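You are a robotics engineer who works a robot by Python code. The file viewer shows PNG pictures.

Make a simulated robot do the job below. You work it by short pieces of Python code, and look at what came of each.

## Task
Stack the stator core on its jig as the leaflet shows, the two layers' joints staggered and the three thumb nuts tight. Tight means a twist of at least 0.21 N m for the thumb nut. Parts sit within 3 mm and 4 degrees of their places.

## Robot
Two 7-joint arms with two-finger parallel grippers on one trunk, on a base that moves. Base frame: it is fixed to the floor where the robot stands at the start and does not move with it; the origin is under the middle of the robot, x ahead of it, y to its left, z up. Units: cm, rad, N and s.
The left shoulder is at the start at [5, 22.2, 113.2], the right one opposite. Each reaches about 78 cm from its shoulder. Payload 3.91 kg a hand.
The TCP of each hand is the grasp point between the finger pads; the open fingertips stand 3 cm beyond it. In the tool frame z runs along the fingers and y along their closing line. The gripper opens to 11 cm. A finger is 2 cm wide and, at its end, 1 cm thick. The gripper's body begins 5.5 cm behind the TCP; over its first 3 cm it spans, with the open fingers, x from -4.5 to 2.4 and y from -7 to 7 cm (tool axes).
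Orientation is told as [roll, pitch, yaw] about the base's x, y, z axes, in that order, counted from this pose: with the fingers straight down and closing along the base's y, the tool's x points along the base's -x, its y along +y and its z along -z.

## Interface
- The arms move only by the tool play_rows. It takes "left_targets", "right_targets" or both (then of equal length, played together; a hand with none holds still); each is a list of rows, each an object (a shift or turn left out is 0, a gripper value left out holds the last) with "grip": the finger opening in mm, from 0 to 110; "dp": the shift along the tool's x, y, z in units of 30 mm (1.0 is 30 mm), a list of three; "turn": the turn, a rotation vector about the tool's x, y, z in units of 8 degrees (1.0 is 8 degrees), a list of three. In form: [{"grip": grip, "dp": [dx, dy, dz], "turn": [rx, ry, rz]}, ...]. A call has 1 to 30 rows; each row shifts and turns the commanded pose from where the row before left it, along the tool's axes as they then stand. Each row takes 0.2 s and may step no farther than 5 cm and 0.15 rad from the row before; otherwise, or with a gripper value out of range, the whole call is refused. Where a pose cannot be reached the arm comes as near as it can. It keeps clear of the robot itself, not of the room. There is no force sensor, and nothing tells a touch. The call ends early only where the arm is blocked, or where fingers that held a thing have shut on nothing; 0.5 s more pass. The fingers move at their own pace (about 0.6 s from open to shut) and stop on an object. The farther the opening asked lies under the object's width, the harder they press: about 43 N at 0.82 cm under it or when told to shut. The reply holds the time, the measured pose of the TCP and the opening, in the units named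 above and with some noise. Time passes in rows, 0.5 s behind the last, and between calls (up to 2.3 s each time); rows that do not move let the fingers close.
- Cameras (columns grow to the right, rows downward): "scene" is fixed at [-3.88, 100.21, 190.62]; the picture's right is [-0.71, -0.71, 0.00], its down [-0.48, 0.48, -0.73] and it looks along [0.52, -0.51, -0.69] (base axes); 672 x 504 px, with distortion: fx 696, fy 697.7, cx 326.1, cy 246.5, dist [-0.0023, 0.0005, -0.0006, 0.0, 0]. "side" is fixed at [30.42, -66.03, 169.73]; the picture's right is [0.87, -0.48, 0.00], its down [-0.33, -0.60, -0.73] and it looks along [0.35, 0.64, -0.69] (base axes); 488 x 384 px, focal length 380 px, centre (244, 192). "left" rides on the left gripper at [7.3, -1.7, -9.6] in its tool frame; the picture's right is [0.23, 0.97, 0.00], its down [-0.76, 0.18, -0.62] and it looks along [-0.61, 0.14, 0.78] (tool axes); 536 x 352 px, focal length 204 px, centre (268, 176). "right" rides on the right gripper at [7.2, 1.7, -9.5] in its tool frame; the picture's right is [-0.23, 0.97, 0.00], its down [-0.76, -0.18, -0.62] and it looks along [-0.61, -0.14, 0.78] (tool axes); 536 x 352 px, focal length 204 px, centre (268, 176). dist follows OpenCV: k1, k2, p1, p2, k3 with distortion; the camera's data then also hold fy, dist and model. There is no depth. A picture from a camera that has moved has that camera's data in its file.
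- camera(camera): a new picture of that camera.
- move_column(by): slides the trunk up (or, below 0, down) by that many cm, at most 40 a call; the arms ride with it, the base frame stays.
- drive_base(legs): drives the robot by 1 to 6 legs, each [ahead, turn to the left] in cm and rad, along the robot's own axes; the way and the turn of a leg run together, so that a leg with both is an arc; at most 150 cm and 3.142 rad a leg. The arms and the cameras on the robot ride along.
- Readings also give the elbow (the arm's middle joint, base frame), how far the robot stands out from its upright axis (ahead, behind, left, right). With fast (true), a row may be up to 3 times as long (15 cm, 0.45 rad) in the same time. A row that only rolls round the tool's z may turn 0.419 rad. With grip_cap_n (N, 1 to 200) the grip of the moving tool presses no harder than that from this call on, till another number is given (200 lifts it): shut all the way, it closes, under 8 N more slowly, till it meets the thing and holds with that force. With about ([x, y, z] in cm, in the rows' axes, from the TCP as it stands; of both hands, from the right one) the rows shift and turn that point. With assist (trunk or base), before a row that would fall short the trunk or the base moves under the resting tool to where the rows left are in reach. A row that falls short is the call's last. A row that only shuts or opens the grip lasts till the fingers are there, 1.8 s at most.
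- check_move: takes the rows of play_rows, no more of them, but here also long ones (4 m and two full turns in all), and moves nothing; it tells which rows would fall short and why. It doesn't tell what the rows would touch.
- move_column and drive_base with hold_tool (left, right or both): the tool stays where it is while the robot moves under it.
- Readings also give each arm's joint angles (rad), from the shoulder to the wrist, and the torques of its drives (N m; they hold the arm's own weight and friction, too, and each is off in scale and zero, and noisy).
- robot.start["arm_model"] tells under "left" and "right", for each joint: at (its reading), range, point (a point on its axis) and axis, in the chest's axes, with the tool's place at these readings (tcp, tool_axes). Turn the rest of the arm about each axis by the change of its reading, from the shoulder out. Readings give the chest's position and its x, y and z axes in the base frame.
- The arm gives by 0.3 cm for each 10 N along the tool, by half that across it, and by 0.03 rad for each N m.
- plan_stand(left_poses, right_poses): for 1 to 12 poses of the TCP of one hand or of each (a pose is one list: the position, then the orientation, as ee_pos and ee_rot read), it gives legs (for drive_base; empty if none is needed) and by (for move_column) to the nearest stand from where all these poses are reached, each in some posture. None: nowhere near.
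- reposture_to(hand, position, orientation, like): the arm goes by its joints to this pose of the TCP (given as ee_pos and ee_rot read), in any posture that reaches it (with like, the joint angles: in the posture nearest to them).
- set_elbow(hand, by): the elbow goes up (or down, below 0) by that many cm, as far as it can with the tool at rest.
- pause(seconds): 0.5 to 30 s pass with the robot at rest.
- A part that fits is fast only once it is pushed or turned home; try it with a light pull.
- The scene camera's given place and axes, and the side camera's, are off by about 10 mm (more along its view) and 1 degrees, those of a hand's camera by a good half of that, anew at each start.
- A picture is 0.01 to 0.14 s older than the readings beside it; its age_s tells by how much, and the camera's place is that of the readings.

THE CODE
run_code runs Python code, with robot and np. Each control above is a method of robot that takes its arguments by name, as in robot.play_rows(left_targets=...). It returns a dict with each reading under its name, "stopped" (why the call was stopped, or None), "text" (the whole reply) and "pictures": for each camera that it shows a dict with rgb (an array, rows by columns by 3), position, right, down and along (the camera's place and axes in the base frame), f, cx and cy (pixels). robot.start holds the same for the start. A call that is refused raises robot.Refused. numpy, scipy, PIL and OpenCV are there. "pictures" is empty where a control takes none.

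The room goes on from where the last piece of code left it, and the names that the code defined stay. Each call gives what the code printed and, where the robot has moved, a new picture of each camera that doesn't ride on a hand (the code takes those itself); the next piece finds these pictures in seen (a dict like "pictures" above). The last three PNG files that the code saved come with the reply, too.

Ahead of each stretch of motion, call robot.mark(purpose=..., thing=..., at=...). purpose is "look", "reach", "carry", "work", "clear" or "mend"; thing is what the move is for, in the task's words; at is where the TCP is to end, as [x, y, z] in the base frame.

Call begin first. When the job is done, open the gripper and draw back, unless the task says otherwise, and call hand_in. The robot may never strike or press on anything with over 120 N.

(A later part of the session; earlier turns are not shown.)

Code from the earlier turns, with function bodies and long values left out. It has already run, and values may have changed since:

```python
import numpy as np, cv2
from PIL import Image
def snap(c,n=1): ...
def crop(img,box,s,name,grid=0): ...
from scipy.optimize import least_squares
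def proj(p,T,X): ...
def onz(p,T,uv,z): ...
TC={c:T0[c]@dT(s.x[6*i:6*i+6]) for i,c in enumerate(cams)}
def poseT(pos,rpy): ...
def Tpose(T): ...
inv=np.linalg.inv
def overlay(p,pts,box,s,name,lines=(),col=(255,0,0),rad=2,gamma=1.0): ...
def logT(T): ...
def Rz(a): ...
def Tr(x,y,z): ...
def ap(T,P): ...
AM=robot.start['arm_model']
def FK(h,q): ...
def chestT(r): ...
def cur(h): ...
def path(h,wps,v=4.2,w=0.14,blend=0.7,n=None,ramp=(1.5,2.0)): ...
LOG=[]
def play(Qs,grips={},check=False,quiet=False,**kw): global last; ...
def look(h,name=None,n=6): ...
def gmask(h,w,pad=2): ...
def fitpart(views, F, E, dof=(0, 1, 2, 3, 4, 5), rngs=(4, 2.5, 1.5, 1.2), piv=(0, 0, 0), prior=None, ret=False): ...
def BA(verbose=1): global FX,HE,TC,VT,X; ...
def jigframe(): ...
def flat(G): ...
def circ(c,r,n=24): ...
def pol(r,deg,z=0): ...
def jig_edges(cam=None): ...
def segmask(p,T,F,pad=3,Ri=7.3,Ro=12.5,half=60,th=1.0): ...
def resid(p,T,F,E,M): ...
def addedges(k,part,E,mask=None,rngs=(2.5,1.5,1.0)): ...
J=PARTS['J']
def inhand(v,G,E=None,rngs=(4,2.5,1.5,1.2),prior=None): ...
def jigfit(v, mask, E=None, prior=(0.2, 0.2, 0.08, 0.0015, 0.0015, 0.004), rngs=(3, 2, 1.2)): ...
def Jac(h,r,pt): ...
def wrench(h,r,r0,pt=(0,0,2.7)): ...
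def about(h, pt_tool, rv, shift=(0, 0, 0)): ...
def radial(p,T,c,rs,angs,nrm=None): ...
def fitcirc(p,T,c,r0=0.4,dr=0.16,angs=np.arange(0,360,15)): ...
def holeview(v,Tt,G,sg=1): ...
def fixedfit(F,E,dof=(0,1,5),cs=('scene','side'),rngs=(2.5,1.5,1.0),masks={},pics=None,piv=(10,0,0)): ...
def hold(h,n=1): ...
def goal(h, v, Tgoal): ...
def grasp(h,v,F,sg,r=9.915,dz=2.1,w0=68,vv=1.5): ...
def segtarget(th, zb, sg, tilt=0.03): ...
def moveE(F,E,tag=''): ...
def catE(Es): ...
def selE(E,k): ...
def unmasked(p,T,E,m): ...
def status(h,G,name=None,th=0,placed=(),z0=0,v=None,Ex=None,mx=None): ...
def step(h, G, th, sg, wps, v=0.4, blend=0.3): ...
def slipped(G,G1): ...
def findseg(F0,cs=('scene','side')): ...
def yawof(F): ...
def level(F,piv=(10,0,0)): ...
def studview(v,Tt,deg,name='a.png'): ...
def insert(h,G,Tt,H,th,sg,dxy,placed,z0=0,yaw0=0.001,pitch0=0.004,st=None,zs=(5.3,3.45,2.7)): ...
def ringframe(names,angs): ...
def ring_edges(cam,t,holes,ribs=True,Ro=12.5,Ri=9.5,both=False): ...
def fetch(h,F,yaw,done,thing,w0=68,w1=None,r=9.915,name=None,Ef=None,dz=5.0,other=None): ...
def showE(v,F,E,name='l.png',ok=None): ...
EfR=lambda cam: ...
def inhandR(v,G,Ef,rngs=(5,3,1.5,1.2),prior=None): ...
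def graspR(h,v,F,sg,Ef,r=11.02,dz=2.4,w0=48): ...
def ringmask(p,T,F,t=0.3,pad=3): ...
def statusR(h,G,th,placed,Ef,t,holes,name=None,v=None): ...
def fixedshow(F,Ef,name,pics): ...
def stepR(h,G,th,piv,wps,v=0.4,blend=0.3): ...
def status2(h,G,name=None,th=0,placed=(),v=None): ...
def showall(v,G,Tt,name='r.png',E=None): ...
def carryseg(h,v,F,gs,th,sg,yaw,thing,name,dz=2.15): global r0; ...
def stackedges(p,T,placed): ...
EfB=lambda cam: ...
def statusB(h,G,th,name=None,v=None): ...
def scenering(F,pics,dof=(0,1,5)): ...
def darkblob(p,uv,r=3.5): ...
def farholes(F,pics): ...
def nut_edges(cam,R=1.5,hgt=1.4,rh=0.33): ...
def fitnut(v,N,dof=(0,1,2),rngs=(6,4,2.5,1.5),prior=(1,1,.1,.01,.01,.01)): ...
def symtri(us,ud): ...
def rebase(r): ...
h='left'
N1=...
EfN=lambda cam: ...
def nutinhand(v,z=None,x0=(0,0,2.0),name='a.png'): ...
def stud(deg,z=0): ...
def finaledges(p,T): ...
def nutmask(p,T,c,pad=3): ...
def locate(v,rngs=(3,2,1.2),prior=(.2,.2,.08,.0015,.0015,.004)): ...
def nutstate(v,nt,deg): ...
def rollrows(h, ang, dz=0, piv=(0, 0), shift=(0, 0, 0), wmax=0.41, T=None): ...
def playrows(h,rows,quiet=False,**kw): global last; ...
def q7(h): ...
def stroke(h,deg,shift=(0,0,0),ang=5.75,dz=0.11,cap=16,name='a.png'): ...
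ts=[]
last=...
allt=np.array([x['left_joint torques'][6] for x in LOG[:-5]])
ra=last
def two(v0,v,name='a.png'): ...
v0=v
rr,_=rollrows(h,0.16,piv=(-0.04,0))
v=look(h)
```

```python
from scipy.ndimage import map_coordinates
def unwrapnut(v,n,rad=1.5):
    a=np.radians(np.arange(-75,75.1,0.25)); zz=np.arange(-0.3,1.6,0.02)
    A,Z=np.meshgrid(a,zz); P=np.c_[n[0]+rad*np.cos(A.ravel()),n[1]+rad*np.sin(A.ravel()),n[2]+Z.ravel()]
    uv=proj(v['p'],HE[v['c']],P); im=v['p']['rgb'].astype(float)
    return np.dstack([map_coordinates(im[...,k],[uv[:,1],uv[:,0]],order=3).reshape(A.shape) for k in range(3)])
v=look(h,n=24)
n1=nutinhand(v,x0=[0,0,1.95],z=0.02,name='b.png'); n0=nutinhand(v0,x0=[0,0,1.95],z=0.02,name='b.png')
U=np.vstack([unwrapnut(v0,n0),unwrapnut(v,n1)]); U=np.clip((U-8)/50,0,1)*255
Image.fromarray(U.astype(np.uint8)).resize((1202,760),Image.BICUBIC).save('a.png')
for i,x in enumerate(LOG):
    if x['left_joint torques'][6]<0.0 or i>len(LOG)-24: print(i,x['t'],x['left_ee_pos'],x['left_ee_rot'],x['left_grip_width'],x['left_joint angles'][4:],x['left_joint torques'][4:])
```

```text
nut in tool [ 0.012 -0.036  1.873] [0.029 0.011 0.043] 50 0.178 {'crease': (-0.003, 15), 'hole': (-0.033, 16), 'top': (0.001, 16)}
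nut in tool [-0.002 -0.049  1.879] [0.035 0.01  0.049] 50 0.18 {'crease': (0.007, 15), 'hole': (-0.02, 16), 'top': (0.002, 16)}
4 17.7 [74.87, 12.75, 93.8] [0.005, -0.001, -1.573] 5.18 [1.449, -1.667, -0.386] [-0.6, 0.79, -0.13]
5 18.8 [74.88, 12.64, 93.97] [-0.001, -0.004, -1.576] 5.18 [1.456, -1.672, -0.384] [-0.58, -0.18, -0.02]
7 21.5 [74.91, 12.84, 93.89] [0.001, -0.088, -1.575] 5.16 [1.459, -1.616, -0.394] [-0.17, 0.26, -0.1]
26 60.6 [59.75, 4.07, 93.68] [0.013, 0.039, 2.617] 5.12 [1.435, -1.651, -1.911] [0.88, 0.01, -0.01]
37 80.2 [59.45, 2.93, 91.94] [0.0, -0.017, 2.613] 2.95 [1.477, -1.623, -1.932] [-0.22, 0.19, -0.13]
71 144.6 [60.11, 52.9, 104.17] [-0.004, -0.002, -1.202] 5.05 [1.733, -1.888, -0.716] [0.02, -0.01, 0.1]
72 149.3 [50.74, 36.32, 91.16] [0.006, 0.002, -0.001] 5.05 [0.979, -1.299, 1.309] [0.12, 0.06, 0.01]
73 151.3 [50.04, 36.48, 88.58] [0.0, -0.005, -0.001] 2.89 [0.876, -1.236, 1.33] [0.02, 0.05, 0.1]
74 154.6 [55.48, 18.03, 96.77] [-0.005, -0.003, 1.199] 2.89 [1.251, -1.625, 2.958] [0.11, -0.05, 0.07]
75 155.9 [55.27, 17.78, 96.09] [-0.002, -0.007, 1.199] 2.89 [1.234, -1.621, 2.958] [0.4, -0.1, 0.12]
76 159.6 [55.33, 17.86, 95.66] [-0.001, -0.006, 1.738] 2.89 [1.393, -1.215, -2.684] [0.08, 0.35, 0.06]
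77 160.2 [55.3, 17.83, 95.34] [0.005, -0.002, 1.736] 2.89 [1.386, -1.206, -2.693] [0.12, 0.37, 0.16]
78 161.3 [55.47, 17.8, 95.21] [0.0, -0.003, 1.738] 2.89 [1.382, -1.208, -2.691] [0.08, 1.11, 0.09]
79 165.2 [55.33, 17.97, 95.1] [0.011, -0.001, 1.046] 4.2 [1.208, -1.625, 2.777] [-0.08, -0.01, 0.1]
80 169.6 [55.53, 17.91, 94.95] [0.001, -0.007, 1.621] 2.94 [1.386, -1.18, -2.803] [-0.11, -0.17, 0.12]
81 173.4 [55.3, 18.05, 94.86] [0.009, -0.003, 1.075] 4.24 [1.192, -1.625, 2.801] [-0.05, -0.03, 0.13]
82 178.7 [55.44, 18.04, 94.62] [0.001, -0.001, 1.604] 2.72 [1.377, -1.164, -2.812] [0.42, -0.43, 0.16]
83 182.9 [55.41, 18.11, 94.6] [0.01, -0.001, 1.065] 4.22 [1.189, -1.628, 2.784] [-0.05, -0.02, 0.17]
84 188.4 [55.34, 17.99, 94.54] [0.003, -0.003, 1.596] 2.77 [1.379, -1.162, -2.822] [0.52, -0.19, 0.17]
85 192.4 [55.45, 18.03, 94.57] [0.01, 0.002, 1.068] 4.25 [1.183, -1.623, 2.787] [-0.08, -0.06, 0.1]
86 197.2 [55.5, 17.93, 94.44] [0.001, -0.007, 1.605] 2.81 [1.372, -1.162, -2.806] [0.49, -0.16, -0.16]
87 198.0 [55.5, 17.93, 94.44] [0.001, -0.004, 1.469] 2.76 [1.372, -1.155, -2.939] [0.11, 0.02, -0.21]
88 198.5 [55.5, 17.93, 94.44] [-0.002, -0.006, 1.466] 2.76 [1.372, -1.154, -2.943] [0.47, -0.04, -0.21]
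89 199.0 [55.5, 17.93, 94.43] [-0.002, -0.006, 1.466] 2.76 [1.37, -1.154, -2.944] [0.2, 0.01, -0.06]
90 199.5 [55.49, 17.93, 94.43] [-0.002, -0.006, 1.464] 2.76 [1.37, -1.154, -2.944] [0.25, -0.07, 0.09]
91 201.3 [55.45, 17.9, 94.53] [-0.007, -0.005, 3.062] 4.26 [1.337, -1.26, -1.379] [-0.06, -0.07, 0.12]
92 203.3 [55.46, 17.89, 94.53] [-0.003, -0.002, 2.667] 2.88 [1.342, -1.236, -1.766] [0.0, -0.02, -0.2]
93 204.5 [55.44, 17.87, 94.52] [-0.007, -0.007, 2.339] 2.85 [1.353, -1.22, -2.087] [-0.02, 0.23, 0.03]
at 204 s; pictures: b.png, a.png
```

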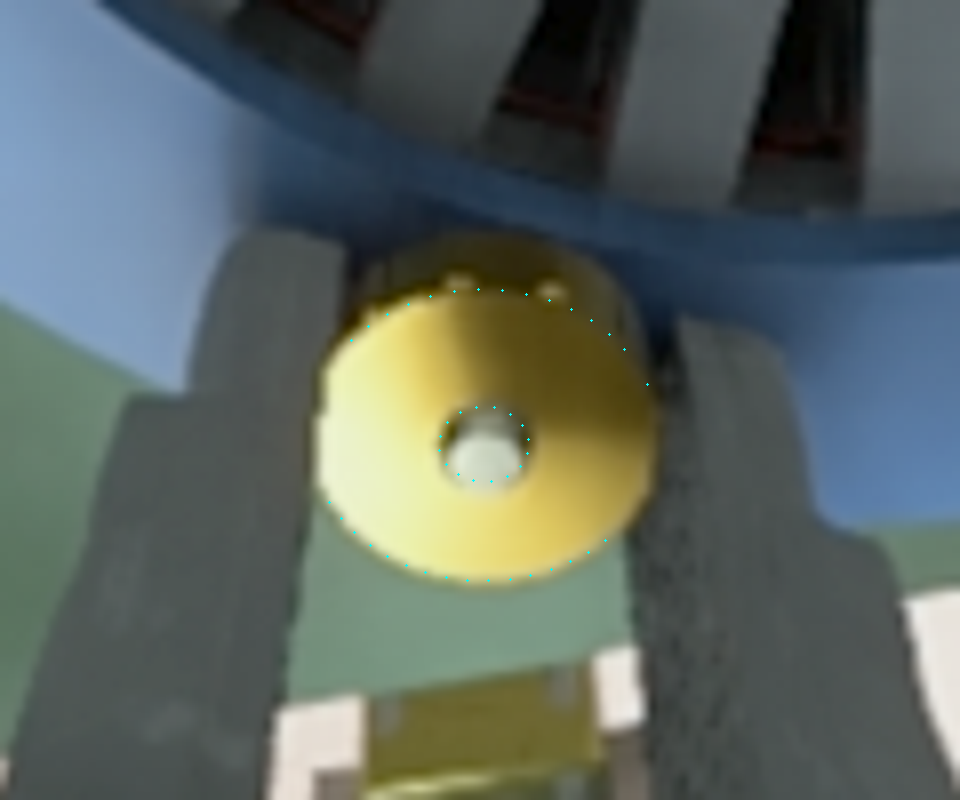

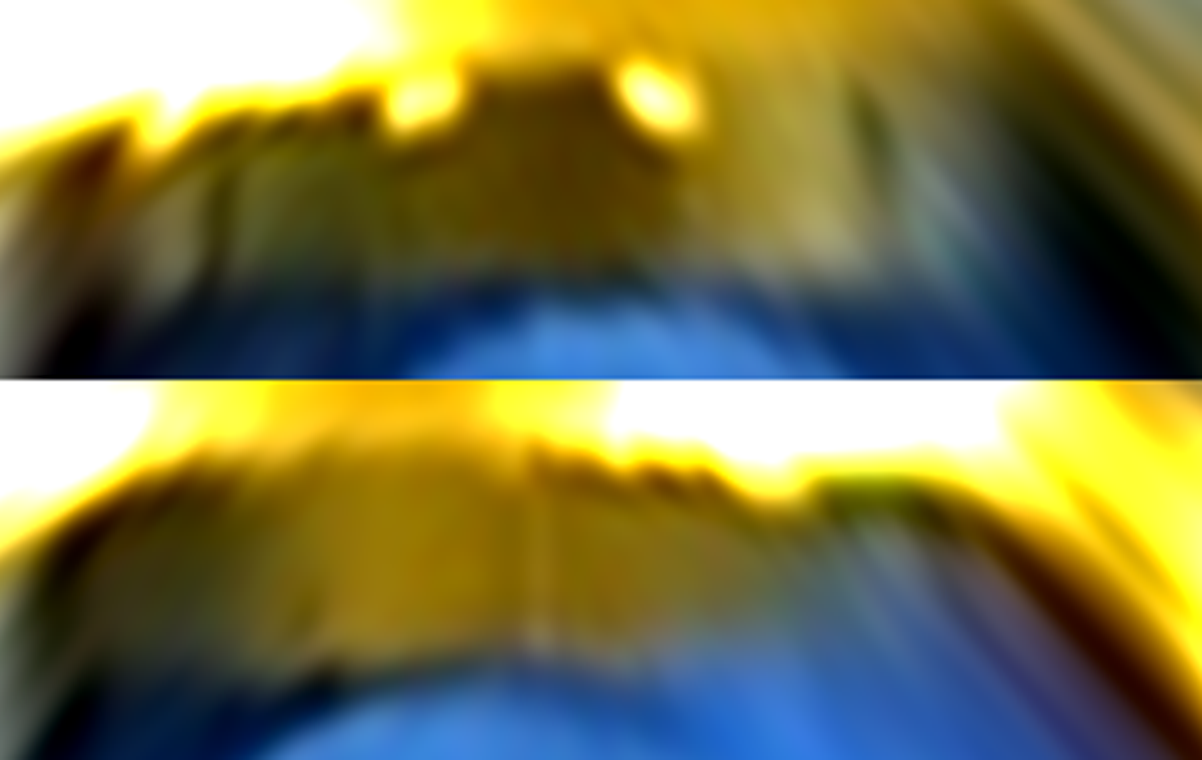

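```python
ps=snap('scene',6); pd_=snap('side',6)
crop(ps['rgb'],(400,250,672,504),4,'a.png'); crop(pd_['rgb'],(0,180,230,384),5,'b.png')
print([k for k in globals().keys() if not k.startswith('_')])
print(robot.start['arm_model']['left'])
```

```text
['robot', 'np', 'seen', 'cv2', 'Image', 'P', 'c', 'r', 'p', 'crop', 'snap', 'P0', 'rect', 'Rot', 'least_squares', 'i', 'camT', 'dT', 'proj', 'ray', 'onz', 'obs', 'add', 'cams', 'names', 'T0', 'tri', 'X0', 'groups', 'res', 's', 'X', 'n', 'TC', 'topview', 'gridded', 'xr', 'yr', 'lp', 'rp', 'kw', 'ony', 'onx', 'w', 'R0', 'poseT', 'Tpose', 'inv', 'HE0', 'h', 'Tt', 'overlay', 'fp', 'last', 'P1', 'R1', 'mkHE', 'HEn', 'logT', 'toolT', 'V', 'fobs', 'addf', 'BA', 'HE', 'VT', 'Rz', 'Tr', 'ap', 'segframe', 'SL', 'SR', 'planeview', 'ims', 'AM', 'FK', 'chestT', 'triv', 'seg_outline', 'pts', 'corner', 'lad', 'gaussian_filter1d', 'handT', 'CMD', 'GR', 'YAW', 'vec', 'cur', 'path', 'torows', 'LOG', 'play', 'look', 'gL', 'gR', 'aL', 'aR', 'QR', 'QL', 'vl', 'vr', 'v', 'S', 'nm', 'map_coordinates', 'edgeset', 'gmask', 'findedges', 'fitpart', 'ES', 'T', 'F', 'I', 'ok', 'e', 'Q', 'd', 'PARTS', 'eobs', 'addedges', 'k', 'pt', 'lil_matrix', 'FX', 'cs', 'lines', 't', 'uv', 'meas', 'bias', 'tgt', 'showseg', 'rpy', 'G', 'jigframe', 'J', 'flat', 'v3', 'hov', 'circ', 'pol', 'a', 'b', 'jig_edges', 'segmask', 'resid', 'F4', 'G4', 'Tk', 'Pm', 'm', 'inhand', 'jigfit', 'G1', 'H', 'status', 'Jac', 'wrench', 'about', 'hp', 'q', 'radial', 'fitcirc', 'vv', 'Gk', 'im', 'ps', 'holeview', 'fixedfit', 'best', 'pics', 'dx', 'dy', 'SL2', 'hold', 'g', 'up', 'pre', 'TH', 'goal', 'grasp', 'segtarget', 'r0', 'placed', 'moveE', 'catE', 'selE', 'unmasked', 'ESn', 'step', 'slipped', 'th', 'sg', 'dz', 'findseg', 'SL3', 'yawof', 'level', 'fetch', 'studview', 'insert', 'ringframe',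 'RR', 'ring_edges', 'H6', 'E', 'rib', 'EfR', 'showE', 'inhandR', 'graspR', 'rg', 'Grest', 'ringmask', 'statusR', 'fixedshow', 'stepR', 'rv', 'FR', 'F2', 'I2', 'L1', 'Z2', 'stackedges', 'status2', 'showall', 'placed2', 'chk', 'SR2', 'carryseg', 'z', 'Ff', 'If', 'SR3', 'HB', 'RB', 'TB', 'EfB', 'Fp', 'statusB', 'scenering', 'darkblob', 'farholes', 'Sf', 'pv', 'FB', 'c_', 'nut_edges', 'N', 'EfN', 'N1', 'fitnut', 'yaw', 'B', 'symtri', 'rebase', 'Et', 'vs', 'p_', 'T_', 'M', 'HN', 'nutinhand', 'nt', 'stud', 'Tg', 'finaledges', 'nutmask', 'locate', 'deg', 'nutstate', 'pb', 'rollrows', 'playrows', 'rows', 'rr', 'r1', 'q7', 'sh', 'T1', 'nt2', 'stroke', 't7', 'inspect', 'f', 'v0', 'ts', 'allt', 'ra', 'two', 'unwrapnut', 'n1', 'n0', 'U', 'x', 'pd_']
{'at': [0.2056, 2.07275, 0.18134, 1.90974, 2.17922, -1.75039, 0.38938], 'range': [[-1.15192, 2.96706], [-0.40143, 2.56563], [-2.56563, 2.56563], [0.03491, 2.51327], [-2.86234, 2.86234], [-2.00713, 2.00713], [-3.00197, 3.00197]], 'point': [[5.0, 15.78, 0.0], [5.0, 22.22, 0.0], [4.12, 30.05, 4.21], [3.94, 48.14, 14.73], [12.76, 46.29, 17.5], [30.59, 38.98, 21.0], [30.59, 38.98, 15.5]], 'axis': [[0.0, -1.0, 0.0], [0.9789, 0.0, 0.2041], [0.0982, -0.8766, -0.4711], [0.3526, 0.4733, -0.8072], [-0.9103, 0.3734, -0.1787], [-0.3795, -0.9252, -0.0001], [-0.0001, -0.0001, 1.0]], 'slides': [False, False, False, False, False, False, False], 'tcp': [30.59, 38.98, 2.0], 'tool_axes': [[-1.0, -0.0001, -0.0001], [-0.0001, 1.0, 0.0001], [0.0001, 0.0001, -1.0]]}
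at 204 s; pictures: a.png, b.png
```

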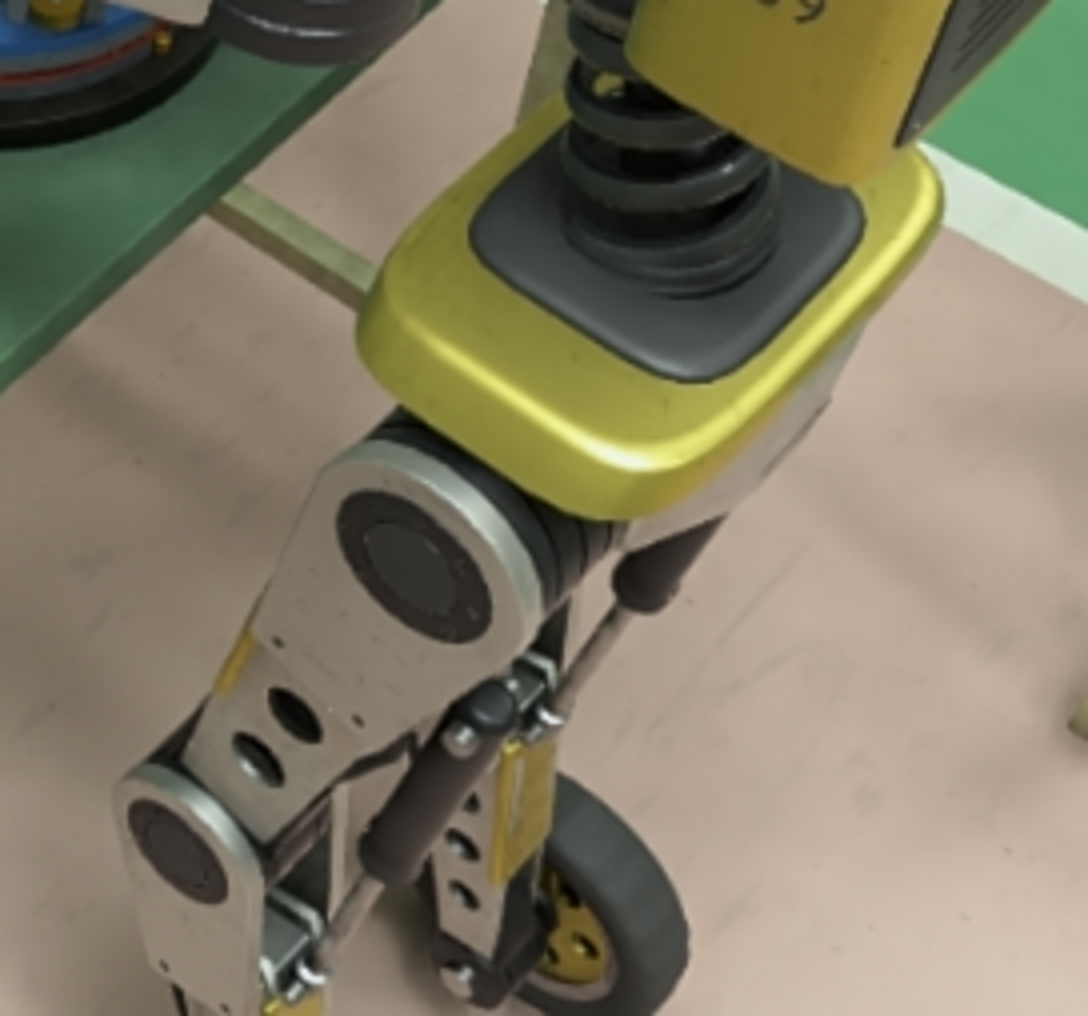

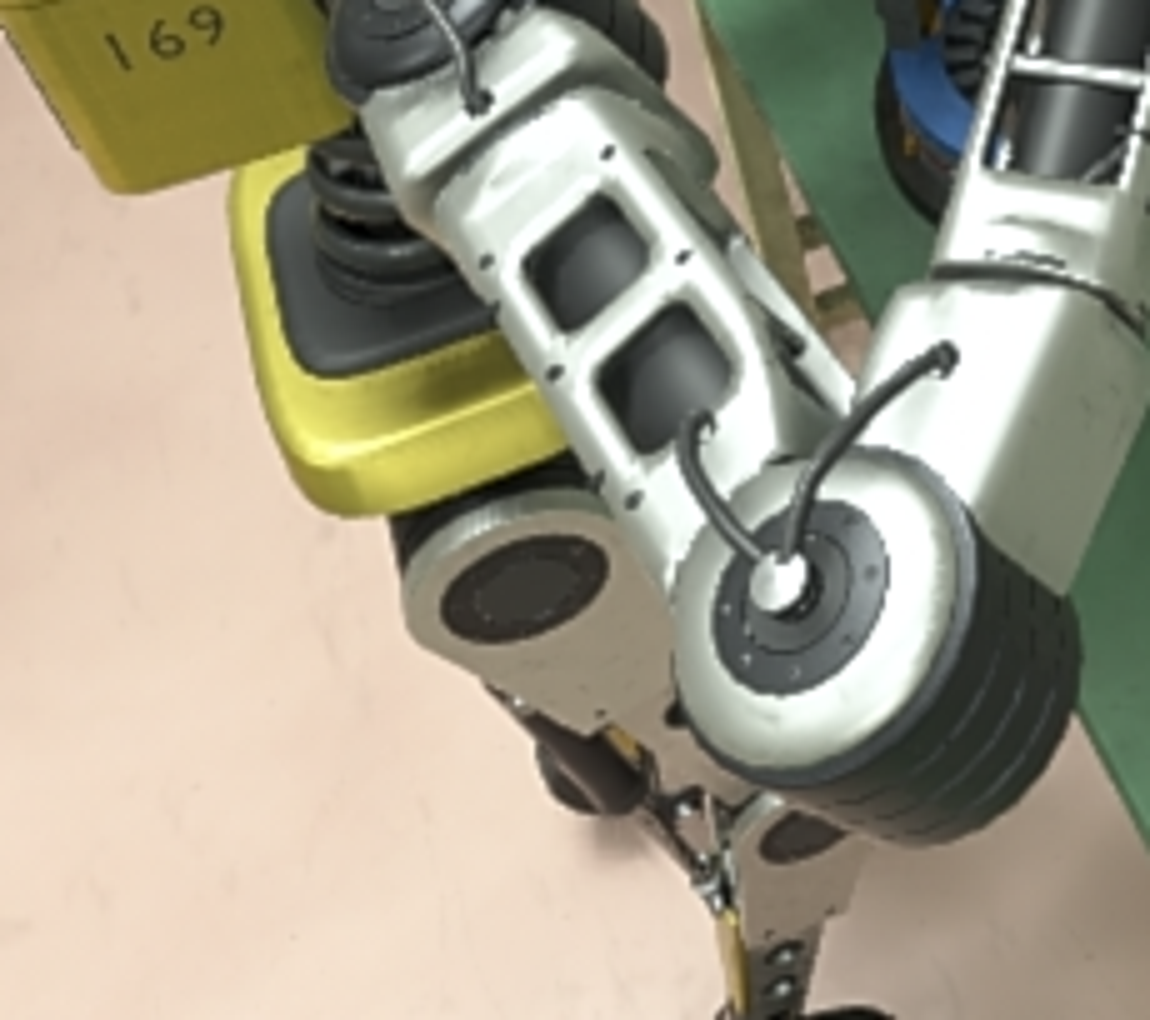

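```python
print(list(TC.keys()))
B=Tr(last['robot x, y, heading'][0],last['robot x, y, heading'][1],0)@Rz(last['robot x, y, heading'][2])
def sym2(us,ud):
    f=lambda X:np.r_[proj(ps,TC['scene'],ap(B,X))[0]-us,proj(pd_,TC['side'],ap(B,X*[1,-1,1]))[0]-ud]
    s=least_squares(f,np.array([0,15.,80])); return s.x,s.fun
print('hip',sym2(np.array([400+414/4,250+566/4]),np.array([525/5,180+588/5])))
print('knee',sym2(np.array([400+177/4,250+850/4]),np.array([805/5,180+832/5])))
def onby(u,y):
    s=least_squares(lambda X:proj(ps,TC['scene'],ap(B,[X[0],y,X[1]]))[0]-u,[0,80.]); return s.x
for u in [(330,470),(290,545),(255,620),(185,745),(118,800)]: print(u,onby(np.array([400+u[0]/4,250+u[1]/4]),17))
```

```text
['scene', 'side']
hip (array([-2.769, 16.931, 85.332]), array([ 0.093, -0.156,  0.076,  0.242]))
knee (array([ 5.852, 17.286, 49.742]), array([-0.034,  0.041, -0.032, -0.069]))
(330, 470) [ 2.194 87.631]
(290, 545) [ 3.316 80.73 ]
(255, 620) [ 4.277 73.491]
(185, 745) [ 6.747 59.151]
(118, 800) [10.226 49.259]
at 204 s; pictures: none, as the robot has not moved
```

```python
for u in [(358,330),(385,262)]: print('block',u,onby(np.array([400+u[0]/4,250+u[1]/4]),12))
def leanpose(top,a,p,d=2.15,back=0):
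    # tool pose with the point (0,0,d) of the tool at top; fingers lean by p towards direction a, camera above
    T=poseT([0,0,0],[0,p,a-np.pi]); return np.r_[np.array(top)-T[:3,2]*(d+back),0,p,a-np.pi]
def IK(h,C,T,q0):
    lo,hi=np.array(AM[h]['range']).T
    f=lambda q:np.r_[logT(inv(T)@C@FK(h,q)[0])*[1,1,1,30,30,30],0.02*(q-q0)]
    s=least_squares(f,np.clip(q0,lo+1e-3,hi-1e-3),bounds=(lo,hi)); return s.x,np.linalg.norm(s.fun[:6]),ap(C,FK(h,s.x)[1])[0]
q0=np.array(last['left_joint angles'])
for dr,dz in((12,0),(12,-10),(11,-12)):
    C=Tr(dr,-0.026*dr,dz)@chestT(last); sh=ap(C,[5,22.22,0])[0]
    for p in (0.5,0.56,0.62):
        out=[]
        for top,a in(((105.6,58.3,86.5),0.39),((109.25,50,86.5),0.25),(stud(30,6.2),0.3),(stud(-90,6.2),-0.5)):
            g=leanpose(top,a,p); T=poseT(g[:3],g[3:]); q,e,el=IK(h,C,T,q0); out.append((round(np.linalg.norm(ap(T,[0,0,-19])[0]-sh),1),round(e,2),round(q[3],2)))
        print(dr,dz,p,out)
ps_=[[float(x) for x in Tpose(poseT(g[:3],g[3:]))] for g in (leanpose((105.6,58.3,86.5),0.39,0.56),leanpose((109.25,50,86.5),0.25,0.56))]
print(robot.plan_stand(left_poses=ps_)['text'])
```

```text
block (358, 330) [ 4.924 90.765]
block (385, 262) [ 4.39  95.926]
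12 0 0.5 [(np.float64(58.2), np.float64(0.0), np.float64(0.4)), (np.float64(59.1), np.float64(0.33), np.float64(0.18)), (np.float64(29.8), np.float64(0.0), np.float64(2.22)), (np.float64(31.9), np.float64(0.0), np.float64(2.13))]
12 0 0.56 [(np.float64(57.4), np.float64(0.0), np.float64(0.56)), (np.float64(58.2), np.float64(0.0), np.float64(0.39)), (np.float64(29.5), np.float64(0.0), np.float64(2.22)), (np.float64(31.3), np.float64(0.0), np.float64(2.15))]
12 0 0.62 [(np.float64(56.6), np.float64(0.0), np.float64(0.67)), (np.float64(57.5), np.float64(0.0), np.float64(0.55)), (np.float64(29.4), np.float64(0.0), np.float64(2.23)), (np.float64(30.9), np.float64(0.0), np.float64(2.17))]
12 -10 0.5 [(np.float64(55.9), np.float64(0.0), np.float64(0.76)), (np.float64(56.8), np.float64(0.0), np.float64(0.65)), (np.float64(27.4), np.float64(0.0), np.float64(2.31)), (np.float64(29.7), np.float64(0.0), np.float64(2.22))]
12 -10 0.56 [(np.float64(54.9), np.float64(0.0), np.float64(0.86)), (np.float64(55.8), np.float64(0.0), np.float64(0.77)), (np.float64(27.0), np.float64(0.0), np.float64(2.32)), (np.float64(28.9), np.float64(0.0), np.float64(2.25))]
12 -10 0.62 [(np.float64(54.0), np.float64(0.0), np.float64(0.95)), (np.float64(54.9), np.float64(0.0), np.float64(0.86)), (np.float64(26.6), np.float64(0.0), np.float64(2.34)), (np.float64(28.2), np.float64(0.0), np.float64(2.28))]
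11 -12 0.5 [(np.float64(56.5), np.float64(0.0), np.float64(0.68)), (np.float64(57.5), np.float64(0.0), np.float64(0.55)), (np.float64(28.1), np.float64(0.0), np.float64(2.28)), (np.float64(30.1), np.float64(0.0), np.float64(2.2))]
11 -12 0.56 [(np.float64(55.5), np.float64(0.0), np.float64(0.8)), (np.float64(56.4), np.float64(0.0), np.float64(0.69)), (np.float64(27.6), np.float64(0.0), np.float64(2.3)), (np.float64(29.2), np.float64(0.0), np.float64(2.24))]
11 -12 0.62 [(np.float64(54.5), np.float64(0.0), np.float64(0.89)), (np.float64(55.5), np.float64(0.0), np.float64(0.8)), (np.float64(27.1), np.float64(0.0), np.float64(2.32)), (np.float64(28.4), np.float64(0.0), np.float64(2.27))]
legs: [[0.0, 1.107], [16.77, 0.0], [0.0, -1.63]]
by: -30.0
at 204 s; pictures: scene, side
```

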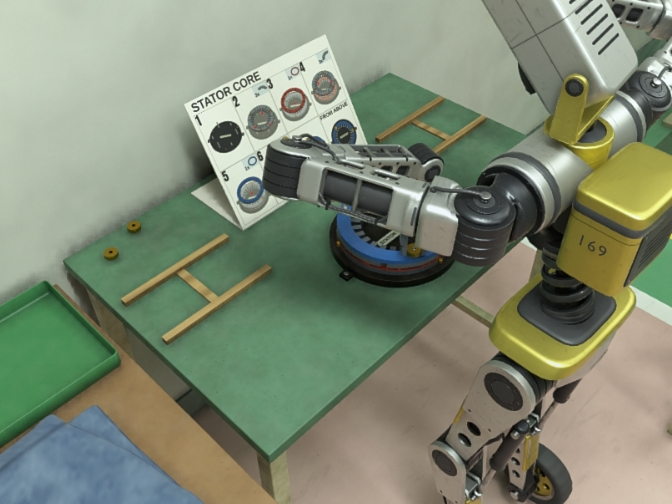

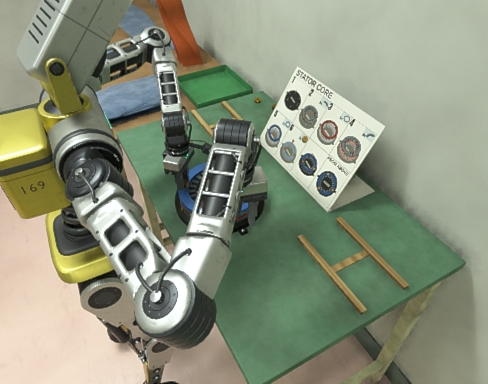

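```python
c=cur(h)
wps=[np.r_[c[:2],c[2]+3.5,0,0,c[5]],[58,25,104,0,0.2,-3.35]]
Q=np.vstack([hold(h),path(h,wps)])
print(play({h:Q},{h:50},check=True)[:300])
robot.mark(purpose='clear',thing='thumb nut',at=[58,25,104])
r=play({h:Q},{h:50})
if not r['stopped']:
    robot.mark(purpose='reach',thing='thumb nut',at=[104.5,57.8,88.3])
    r=robot.drive_base(legs=[[12,0]]); last=r; LOG.append(r); rebase(r); print(r['text'])
```

```text
every row is in reach
left 9 rows t 207.0 cmd [ 58.    25.   104.     0.     0.2   -3.35] err [-0.04  -0.04  -0.21  -0.004 -0.     0.001] w 4.93
   q [1.857, 0.801, -1.908, 2.473, 1.389, -1.321, -1.637] tau [8.77, -0.56, 4.21, -0.79, -0.17, -0.03, 0.04] el [54.91, 53.74, 129.31] chest [27.35, 12.13, 123.37]
t: 211.3
left_ee_pos: [65.74, 24.61, 103.73]
left_ee_rot: [-0.004, 0.2, 2.932]
left_grip_width: 4.93
left_joint angles: [1.855, 0.801, -1.908, 2.471, 1.389, -1.321, -1.639]
left_joint torques: [8.61, -0.77, 4.25, -0.55, -0.21, 0.02, 0.1]
left_elbow: [62.47, 53.41, 129.02]
right_ee_pos: [61.92, -20.24, 114.07]
right_ee_rot: [0.0, 0.004, 1.299]
right_grip_width: 5.05
right_joint angles: [1.963, 1.492, -1.564, 2.351, 1.881, -1.834, -0.428]
right_joint torques: [4.6, -2.62, 3.85, -0.56, -0.05, -0.08, 0.08]
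right_elbow: [42.77, -40.06, 125.08]
trunk travel left (down, up): [-47.6, 0.6]
robot x, y, heading: [35.51, 11.99, -0.026]
stands out: [38.0, 29.3, 48.9, 58.0]
chest position: [35.15, 11.9, 123.44]
chest axes: [[0.9996, -0.0268, 0.0], [0.0268, 0.9996, 0.0], [0.0, 0.0, 1.0]]
stopped in leg 1: the robot was blocked (the scanner: something stands in the base's way); the commanded pose is now the measured one
at 211 s; pictures: scene, side
```

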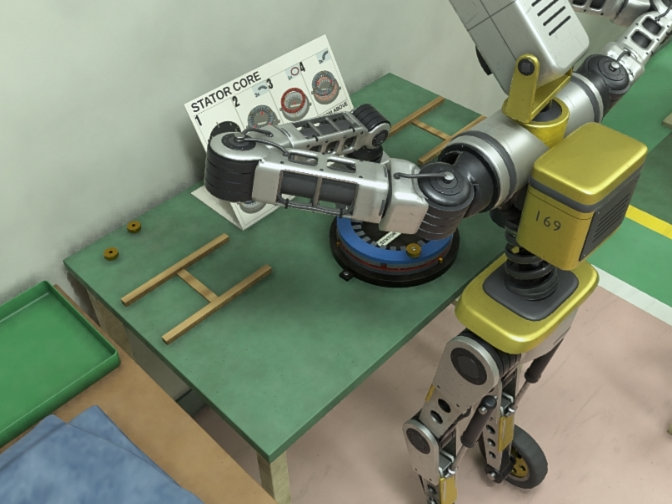

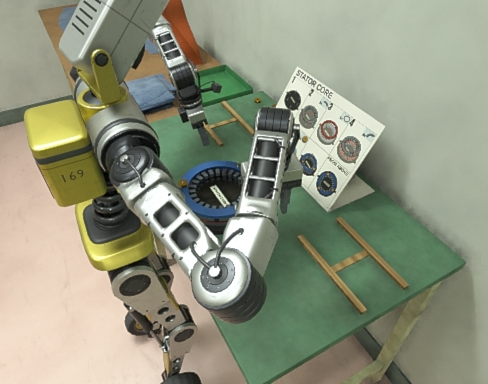

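```python
q0=np.array(last['left_joint angles'])
for dz in(-14,-17,-20):
    C=Tr(0,0,dz)@chestT(last); sh=ap(C,[5,22.22,0])[0]
    for p in (0.7,0.75):
        out=[]
        for top,a,pp in(((105.6,58.3,86.5),0.36,p),((109.25,50,86.5),0.23,p),(stud(30,6.2),0.0,p),(stud(-90,6.2),-0.9,p),(stud(30,6.2),0.0,0),(stud(-90,6.2),-0.9,0)):
            g=leanpose(top,a,pp); T=poseT(g[:3],g[3:]); q,e,el=IK(h,C,T,q0); out.append('%.1f/%.2f/q4 %.2f/q6 %.2f/elz %.0f'%(np.linalg.norm(ap(T,[0,0,-19])[0]-sh),e,q[3],q[5],el[2]))
        print(dz,p,out)
r=robot.move_column(by=-17,hold_tool='left'); last=r; LOG.append(r); rebase(r); print(r['text'])
```

```text
-14 0.7 ['56.1/0.00/q4 0.74/q6 -0.72/elz 108', '57.1/0.00/q4 0.60/q6 -0.73/elz 108', '25.7/0.00/q4 2.37/q6 -1.54/elz 117', '26.9/0.00/q4 2.33/q6 -1.16/elz 116', '37.6/0.00/q4 1.89/q6 -1.47/elz 117', '40.8/0.00/q4 1.74/q6 -1.50/elz 116']
-14 0.75 ['55.4/0.00/q4 0.81/q6 -0.66/elz 109', '56.4/0.00/q4 0.69/q6 -0.67/elz 108', '25.1/0.00/q4 2.40/q6 -1.58/elz 117', '26.1/0.00/q4 2.36/q6 -1.18/elz 116', '37.6/0.00/q4 1.89/q6 -1.47/elz 117', '40.8/0.00/q4 1.74/q6 -1.50/elz 116']
-17 0.7 ['55.8/0.00/q4 0.77/q6 -0.78/elz 107', '56.9/0.00/q4 0.64/q6 -0.78/elz 106', '25.8/0.00/q4 2.37/q6 -1.53/elz 117', '27.0/0.00/q4 2.32/q6 -1.15/elz 116', '38.1/0.00/q4 1.86/q6 -1.53/elz 115', '41.2/0.00/q4 1.72/q6 -1.55/elz 115']
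-17 0.75 ['55.0/0.00/q4 0.85/q6 -0.72/elz 107', '56.1/0.00/q4 0.73/q6 -0.72/elz 106', '25.2/0.00/q4 2.39/q6 -1.56/elz 116', '26.2/0.00/q4 2.35/q6 -1.16/elz 115', '38.1/0.00/q4 1.86/q6 -1.53/elz 115', '41.2/0.00/q4 1.72/q6 -1.55/elz 115']
-20 0.7 ['55.6/0.00/q4 0.78/q6 -0.84/elz 105', '56.7/0.00/q4 0.66/q6 -0.84/elz 105', '26.3/0.00/q4 2.35/q6 -1.52/elz 116', '27.5/0.00/q4 2.30/q6 -1.14/elz 115', '38.9/0.00/q4 1.83/q6 -1.58/elz 113', '41.9/0.00/q4 1.69/q6 -1.59/elz 113']
-20 0.75 ['54.9/0.00/q4 0.86/q6 -0.78/elz 105', '56.0/0.00/q4 0.75/q6 -0.78/elz 105', '25.6/0.00/q4 2.38/q6 -1.55/elz 115', '26.6/0.00/q4 2.34/q6 -1.15/elz 114', '38.9/0.00/q4 1.83/q6 -1.58/elz 113', '41.9/0.00/q4 1.69/q6 -1.59/elz 113']
t: 214.3
left_ee_pos: [65.72, 24.62, 103.78]
left_ee_rot: [-0.004, 0.2, 2.932]
left_grip_width: 4.93
left_joint angles: [2.211, 0.82, -1.571, 2.283, 2.016, -1.585, -1.847]
left_joint torques: [8.37, -1.88, 4.31, -3.77, -0.09, 0.0, 0.09]
left_elbow: [58.84, 53.86, 119.33]
right_ee_pos: [61.96, -20.06, 97.0]
right_ee_rot: [0.0, 0.004, 1.299]
right_grip_width: 5.05
right_joint angles: [1.993, 1.492, -1.592, 2.351, 1.883, -1.833, -0.428]
right_joint torques: [4.63, -2.73, 3.93, -0.82, 0.02, -0.14, 0.08]
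right_elbow: [42.74, -40.11, 108.05]
trunk travel left (down, up): [-30.6, 17.6]
robot x, y, heading: [35.51, 11.99, -0.026]
stands out: [38.0, 29.3, 48.5, 58.0]
chest position: [35.16, 11.89, 106.3]
chest axes: [[0.9996, -0.0268, 0.0], [0.0268, 0.9996, 0.0], [0.0, 0.0, 1.0]]
at 214 s; pictures: scene, side
```

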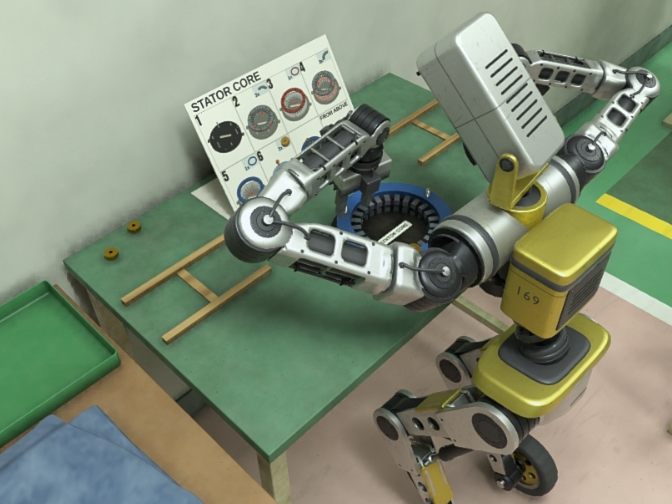

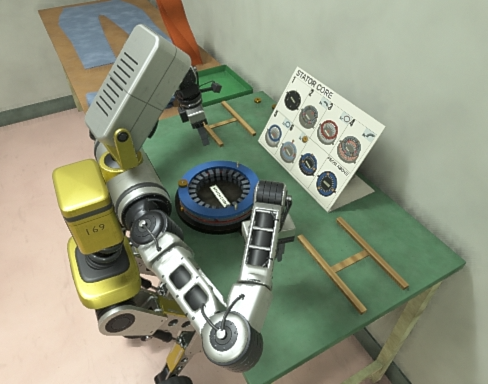

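```python
LEAN=0.72
N2=np.array([105.6,58.3,86.5])
pre=leanpose(N2,0.36,LEAN,back=4.0); print(cur(h),pre)
Q=path(h,[[86,46,99.5,0,0.55,-2.95],pre],blend=1.5)
print(play({h:np.vstack([Q,[leanpose(N2,0.36,LEAN)]])},{h:50},check=True)[:400])
robot.mark(purpose='reach',thing='thumb nut',at=[float(a) for a in leanpose(N2,0.36,LEAN)[:3]])
r=play({h:Q},{h:50})
v=look(h,'n2pre'); Image.fromarray(v['p']['rgb']).resize((1072,704),Image.LANCZOS).save('b.png')
print(proj(v['p'],v['T']@HE[h],[N2,[109.25,50,86.5]]))
```

```text
[ 65.72   24.62  103.78   -0.004   0.2    -3.351] [101.805  56.871  91.124   0.      0.72   -2.782]
every row is in reach
left 14 rows t 217.7 cmd [101.805  56.871  91.124   0.      0.72   -2.782] err [ 0.005  0.209 -0.054 -0.006 -0.002 -0.   ] w 4.93
   q [1.677, 0.89, -1.815, 1.044, 1.258, -0.871, -2.428] tau [13.72, -0.32, 4.73, -0.98, -0.41, 0.57, 0.17] el [61.34, 55.33, 108.11] chest [35.16, 11.89, 106.33]
[[272.807 131.954]
 [370.635 147.975]]
at 218 s; pictures: scene, side, b.png
```

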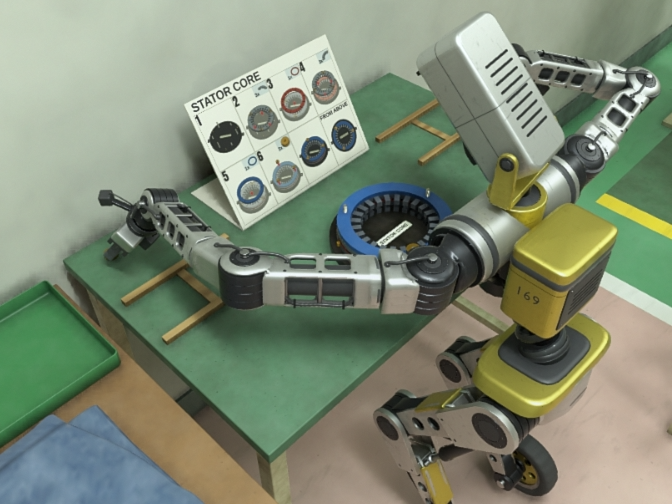

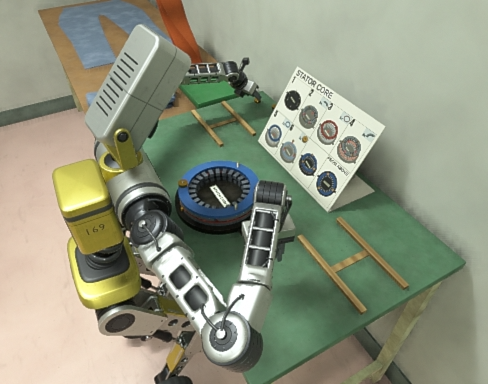

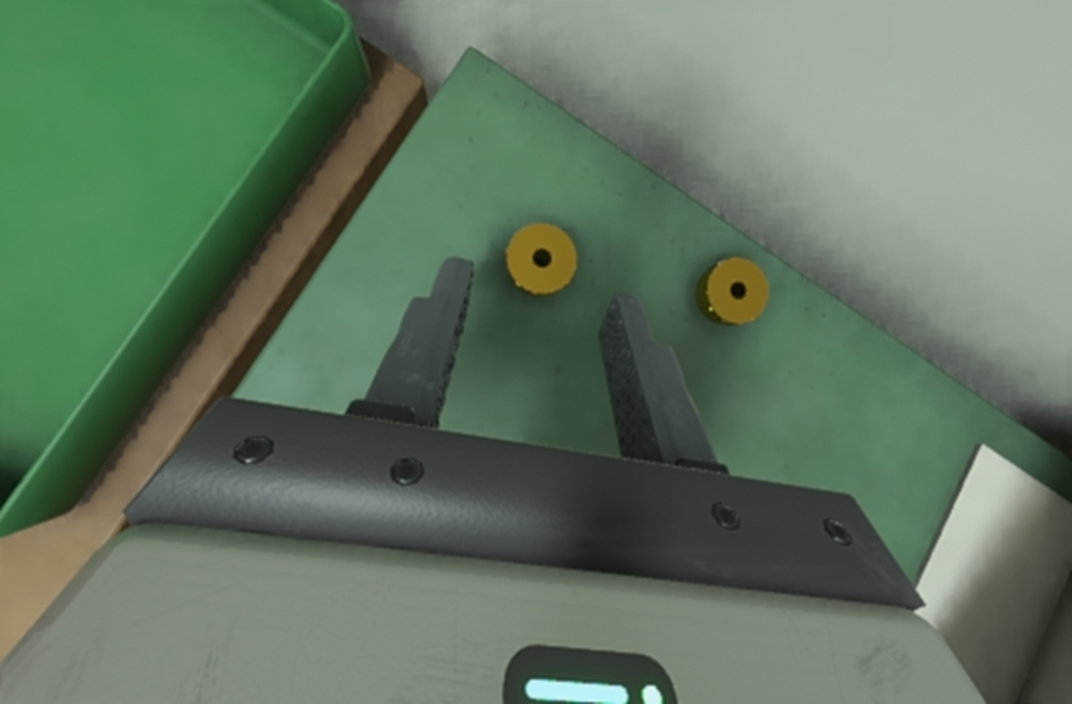

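```python
Tc=v['T']@HE[h]
g2=onz(v['p'],Tc,[[270.7,128.8]],86.5)[0]; g3=onz(v['p'],Tc,[[369,145]],86.5)[0]; print(g2,g3)
F3=fitnut(v,Tr(*g3),prior=(1,1,1,.01,.01,.01)); F2=fitnut(v,Tr(*g2),prior=(1,1,1,.01,.01,.01))
print(N1)
```

```text
[105.732  58.59   86.5  ] [109.398  50.272  86.5  ]
nut [109.352  50.279  86.55 ] [-0.046  0.007  0.05 ] [0.031 0.029 0.057] 67 0.077 {'crease': (0.002, 22), 'hole': (0.006, 16), 'top': (-0.002, 26)}
nut [105.681  58.55   86.637] [-0.051 -0.04   0.137] [0.016 0.005 0.049] 67 0.063 {'crease': (-0.002, 19), 'hole': (-0.002, 16), 'top': (-0.002, 29)}
[[ 1.     0.     0.    50.434]
 [ 0.     1.     0.    36.296]
 [ 0.     0.     1.    86.494]
 [ 0.     0.     0.     1.   ]]
at 218 s; pictures: a.png
```

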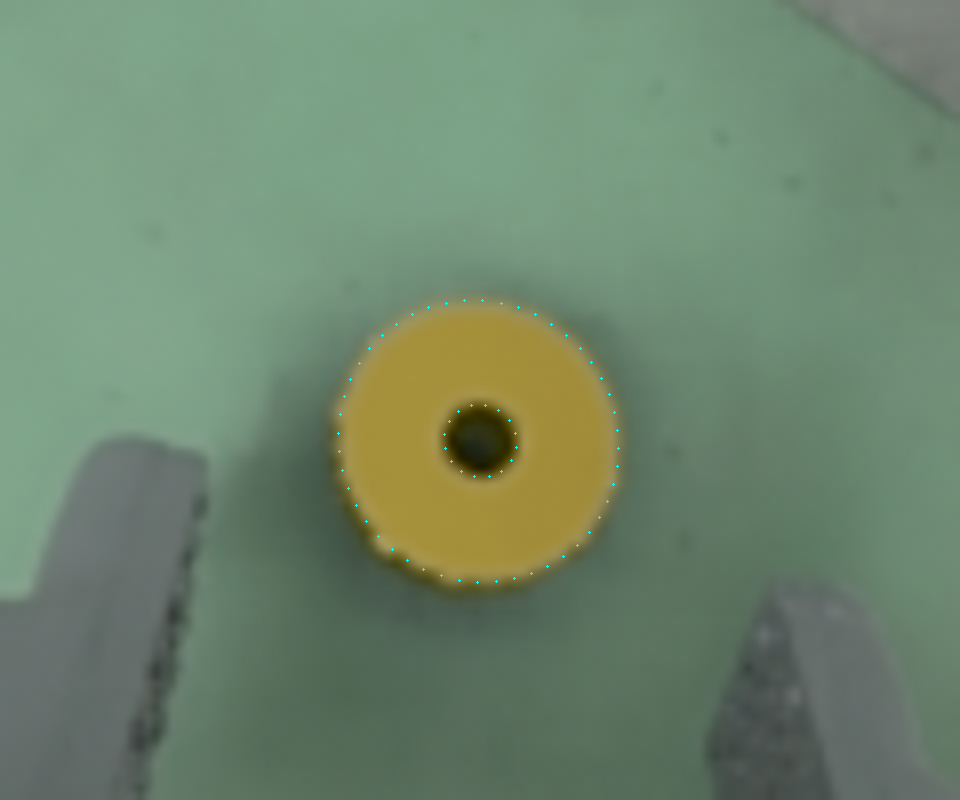

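```python
N2=np.array([105.70,58.56,86.55]); N3=np.array([109.36,50.28,86.55])
def PT(g): return poseT(g[:3],g[3:])
g=goal(h,v,PT(leanpose(N2+[0,0,0.12],0.36,LEAN,d=2.1)))
Q=path(h,[g],v=2.0); Q=np.vstack([Q,Q[-1:],Q[-1:]])
r=play({h:Q},{h:[50]*(len(Q)-1)+[0]},grip_cap_n=25)
v=look(h,'n2grip')
def nutinhand2(v,x0=(0,0,2.2),z=.1,name='a.png',lean=None):
    h=v['c']; N=np.eye(4); N[:3,:3]=poseT([0,0,0],[0,LEAN if lean is None else lean,0])[:3,:3].T; N[:3,3]=x0
    E=EfN((inv(N)@HE[h])[:3,3])
    F,I=fitpart([(v['p'],HE[h],gmask(h,v['w'],0))],N,E,dof=(0,1,2),rngs=(6,4,2.5,1.5),prior=(1,1,z,1,1,1))
    print('nut in tool',F[:3,3],I['sd'],I['n'],round(I['mad'],3),resid(v['p'],HE[h],F,E,I['M'][0]))
    c=proj(v['p'],HE[h],F[:3,3])[0].astype(int)
    overlay(v['p'],proj(v['p'],HE[h],ap(F,E[0][I['M'][0][0]])),(c[0]-60,c[1]-55,c[0]+60,c[1]+45),8,name,rad=1,gamma=0.7,col=(0,255,255))
    return F
x0=ap(inv(v['T']),N2)[0]; print(x0); GN=nutinhand2(v,x0)
```

```text
left 6 rows t 219.7 cmd [104.394  57.851  88.3     0.004   0.721  -2.782] err [-0.014  0.129 -0.19  -0.001 -0.    -0.002] w 2.93
   q [1.574, 0.77, -1.772, 0.789, 1.349, -0.784, -2.576] tau [14.68, -0.31, 4.22, -1.69, -0.27, 0.51, 0.17] el [64.05, 52.71, 106.05] chest [35.16, 11.89, 106.33]
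[ 0.002 -0.107  2.151]
nut in tool [ 0.048 -0.041  2.115] [0.008 0.008 0.038] 51 0.064 {'crease': (0.003, 10), 'hole': (-0.006, 16), 'top': (-0.002, 22)}
at 220 s; pictures: scene, side, a.png
```

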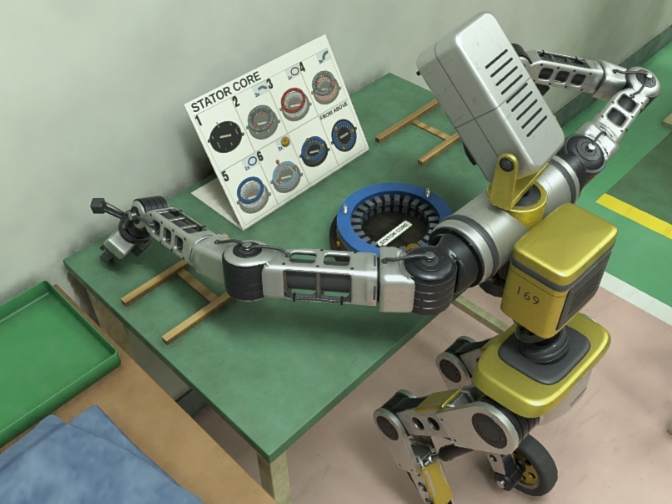

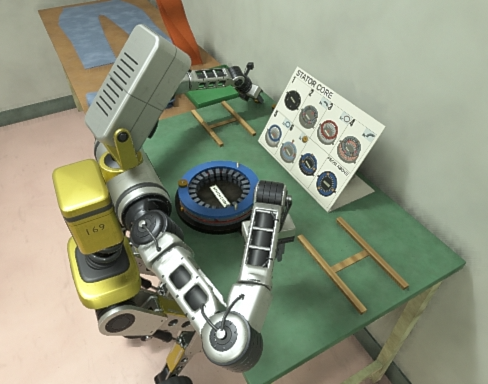

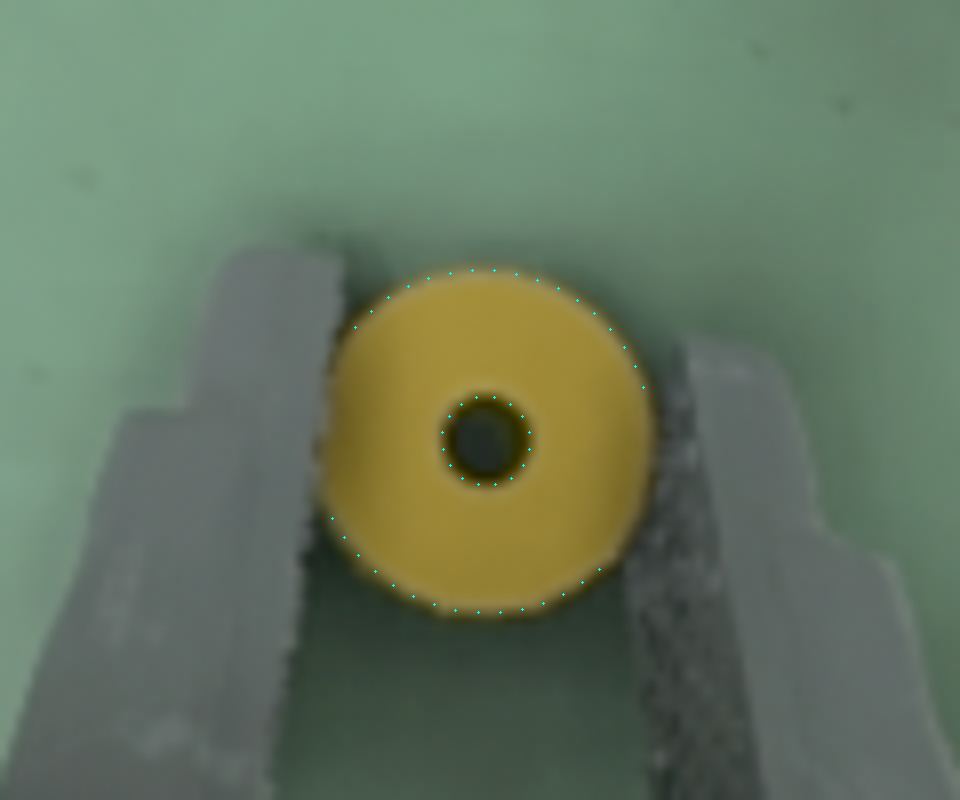

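```python
def nutpose(top,a,nt,p=None):
    p=LEAN if p is None else p; T=poseT([0,0,0],[0,p,a-np.pi]); return np.r_[np.array(top)-T[:3,:3]@nt,0,p,a-np.pi]
nt=np.array([0.03,-0.04,2.14]); A2=0.15
hv=nutpose(stud(30,8.25),A2,nt); c=cur(h)
Q=path(h,[c+[-1.5,-0.6,3.5,0,0,0],[84,43,98,0,LEAN,c[5]-0.1],hv+[0.5,2,1.6,0,0,0],hv],blend=1.0)
dn=nutpose(stud(30,6.1),A2,nt)
print(IK(h,chestT(last),PT(dn),np.array([2.211, 0.82, -1.571, 2.283, 2.016, -1.585, -1.847])))
t=play({h:np.vstack([Q,[dn]])},check=True); print(t[:400])
if t.startswith('every'):
    robot.mark(purpose='carry',thing='thumb nut',at=[float(a) for a in dn[:3]])
    r=play({h:Q})
    v=look(h,'n2hov',n=10); Image.fromarray(v['p']['rgb']).resize((1072,704),Image.LANCZOS).save('b.png')
    GN=nutinhand2(v,nt,z=0.05)
    Tt=locate(v); print('tool',Tpose(Tt),'nut bottom off',ap(Tt@GN,[0,0,-1.5])[0]-pol(11,30),'by readings',ap(inv(J)@v['T']@GN,[0,0,-1.5])[0]-pol(11,30))
```

```text
(array([ 1.981,  0.39 , -1.809,  2.321,  1.173, -1.62 , -1.03 ]), np.float64(3.510272516169753e-05), array([ 67.11 ,  42.776, 117.176]))
every row is in reach
left 16 rows t 223.3 cmd [73.056 17.745 96.797  0.     0.72  -2.992] err [-0.196  0.055 -0.277  0.002 -0.005  0.003] w 2.9
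   q [1.948, 0.417, -1.703, 2.314, 1.206, -1.691, -1.089] tau [9.56, 0.82, 5.21, -1.49, -0.56, -0.25, 0.06] el [67.05, 43.56, 116.53] chest [35.17, 11.88, 106.29]
nut in tool [ 0.035 -0.041  2.131] [0.008 0.008 0.035] 51 0.145 {'crease': (0.002, 10), 'hole': (-0.013, 16), 'top': (-0.003, 22)}
jig d [ 0.034  0.094 -0.068 -0.    -0.     0.003] sd [0.011 0.011 0.019 0.001 0.001 0.001] 105 0.063 {'btip': (-0.004, 8), 'rim': (-0.05, 11), 'uintop': (0.004, 1), 'bside': (-0.001, 18), 'uouttop': (0.001, 61)}
tool [ 7.974  5.209  9.69   0.003  0.715 -2.991] nut bottom off [-0.156 -0.048  6.604] by readings [-0.122  0.049  6.536]
at 223 s; pictures: scene, side, b.png, a.png
```

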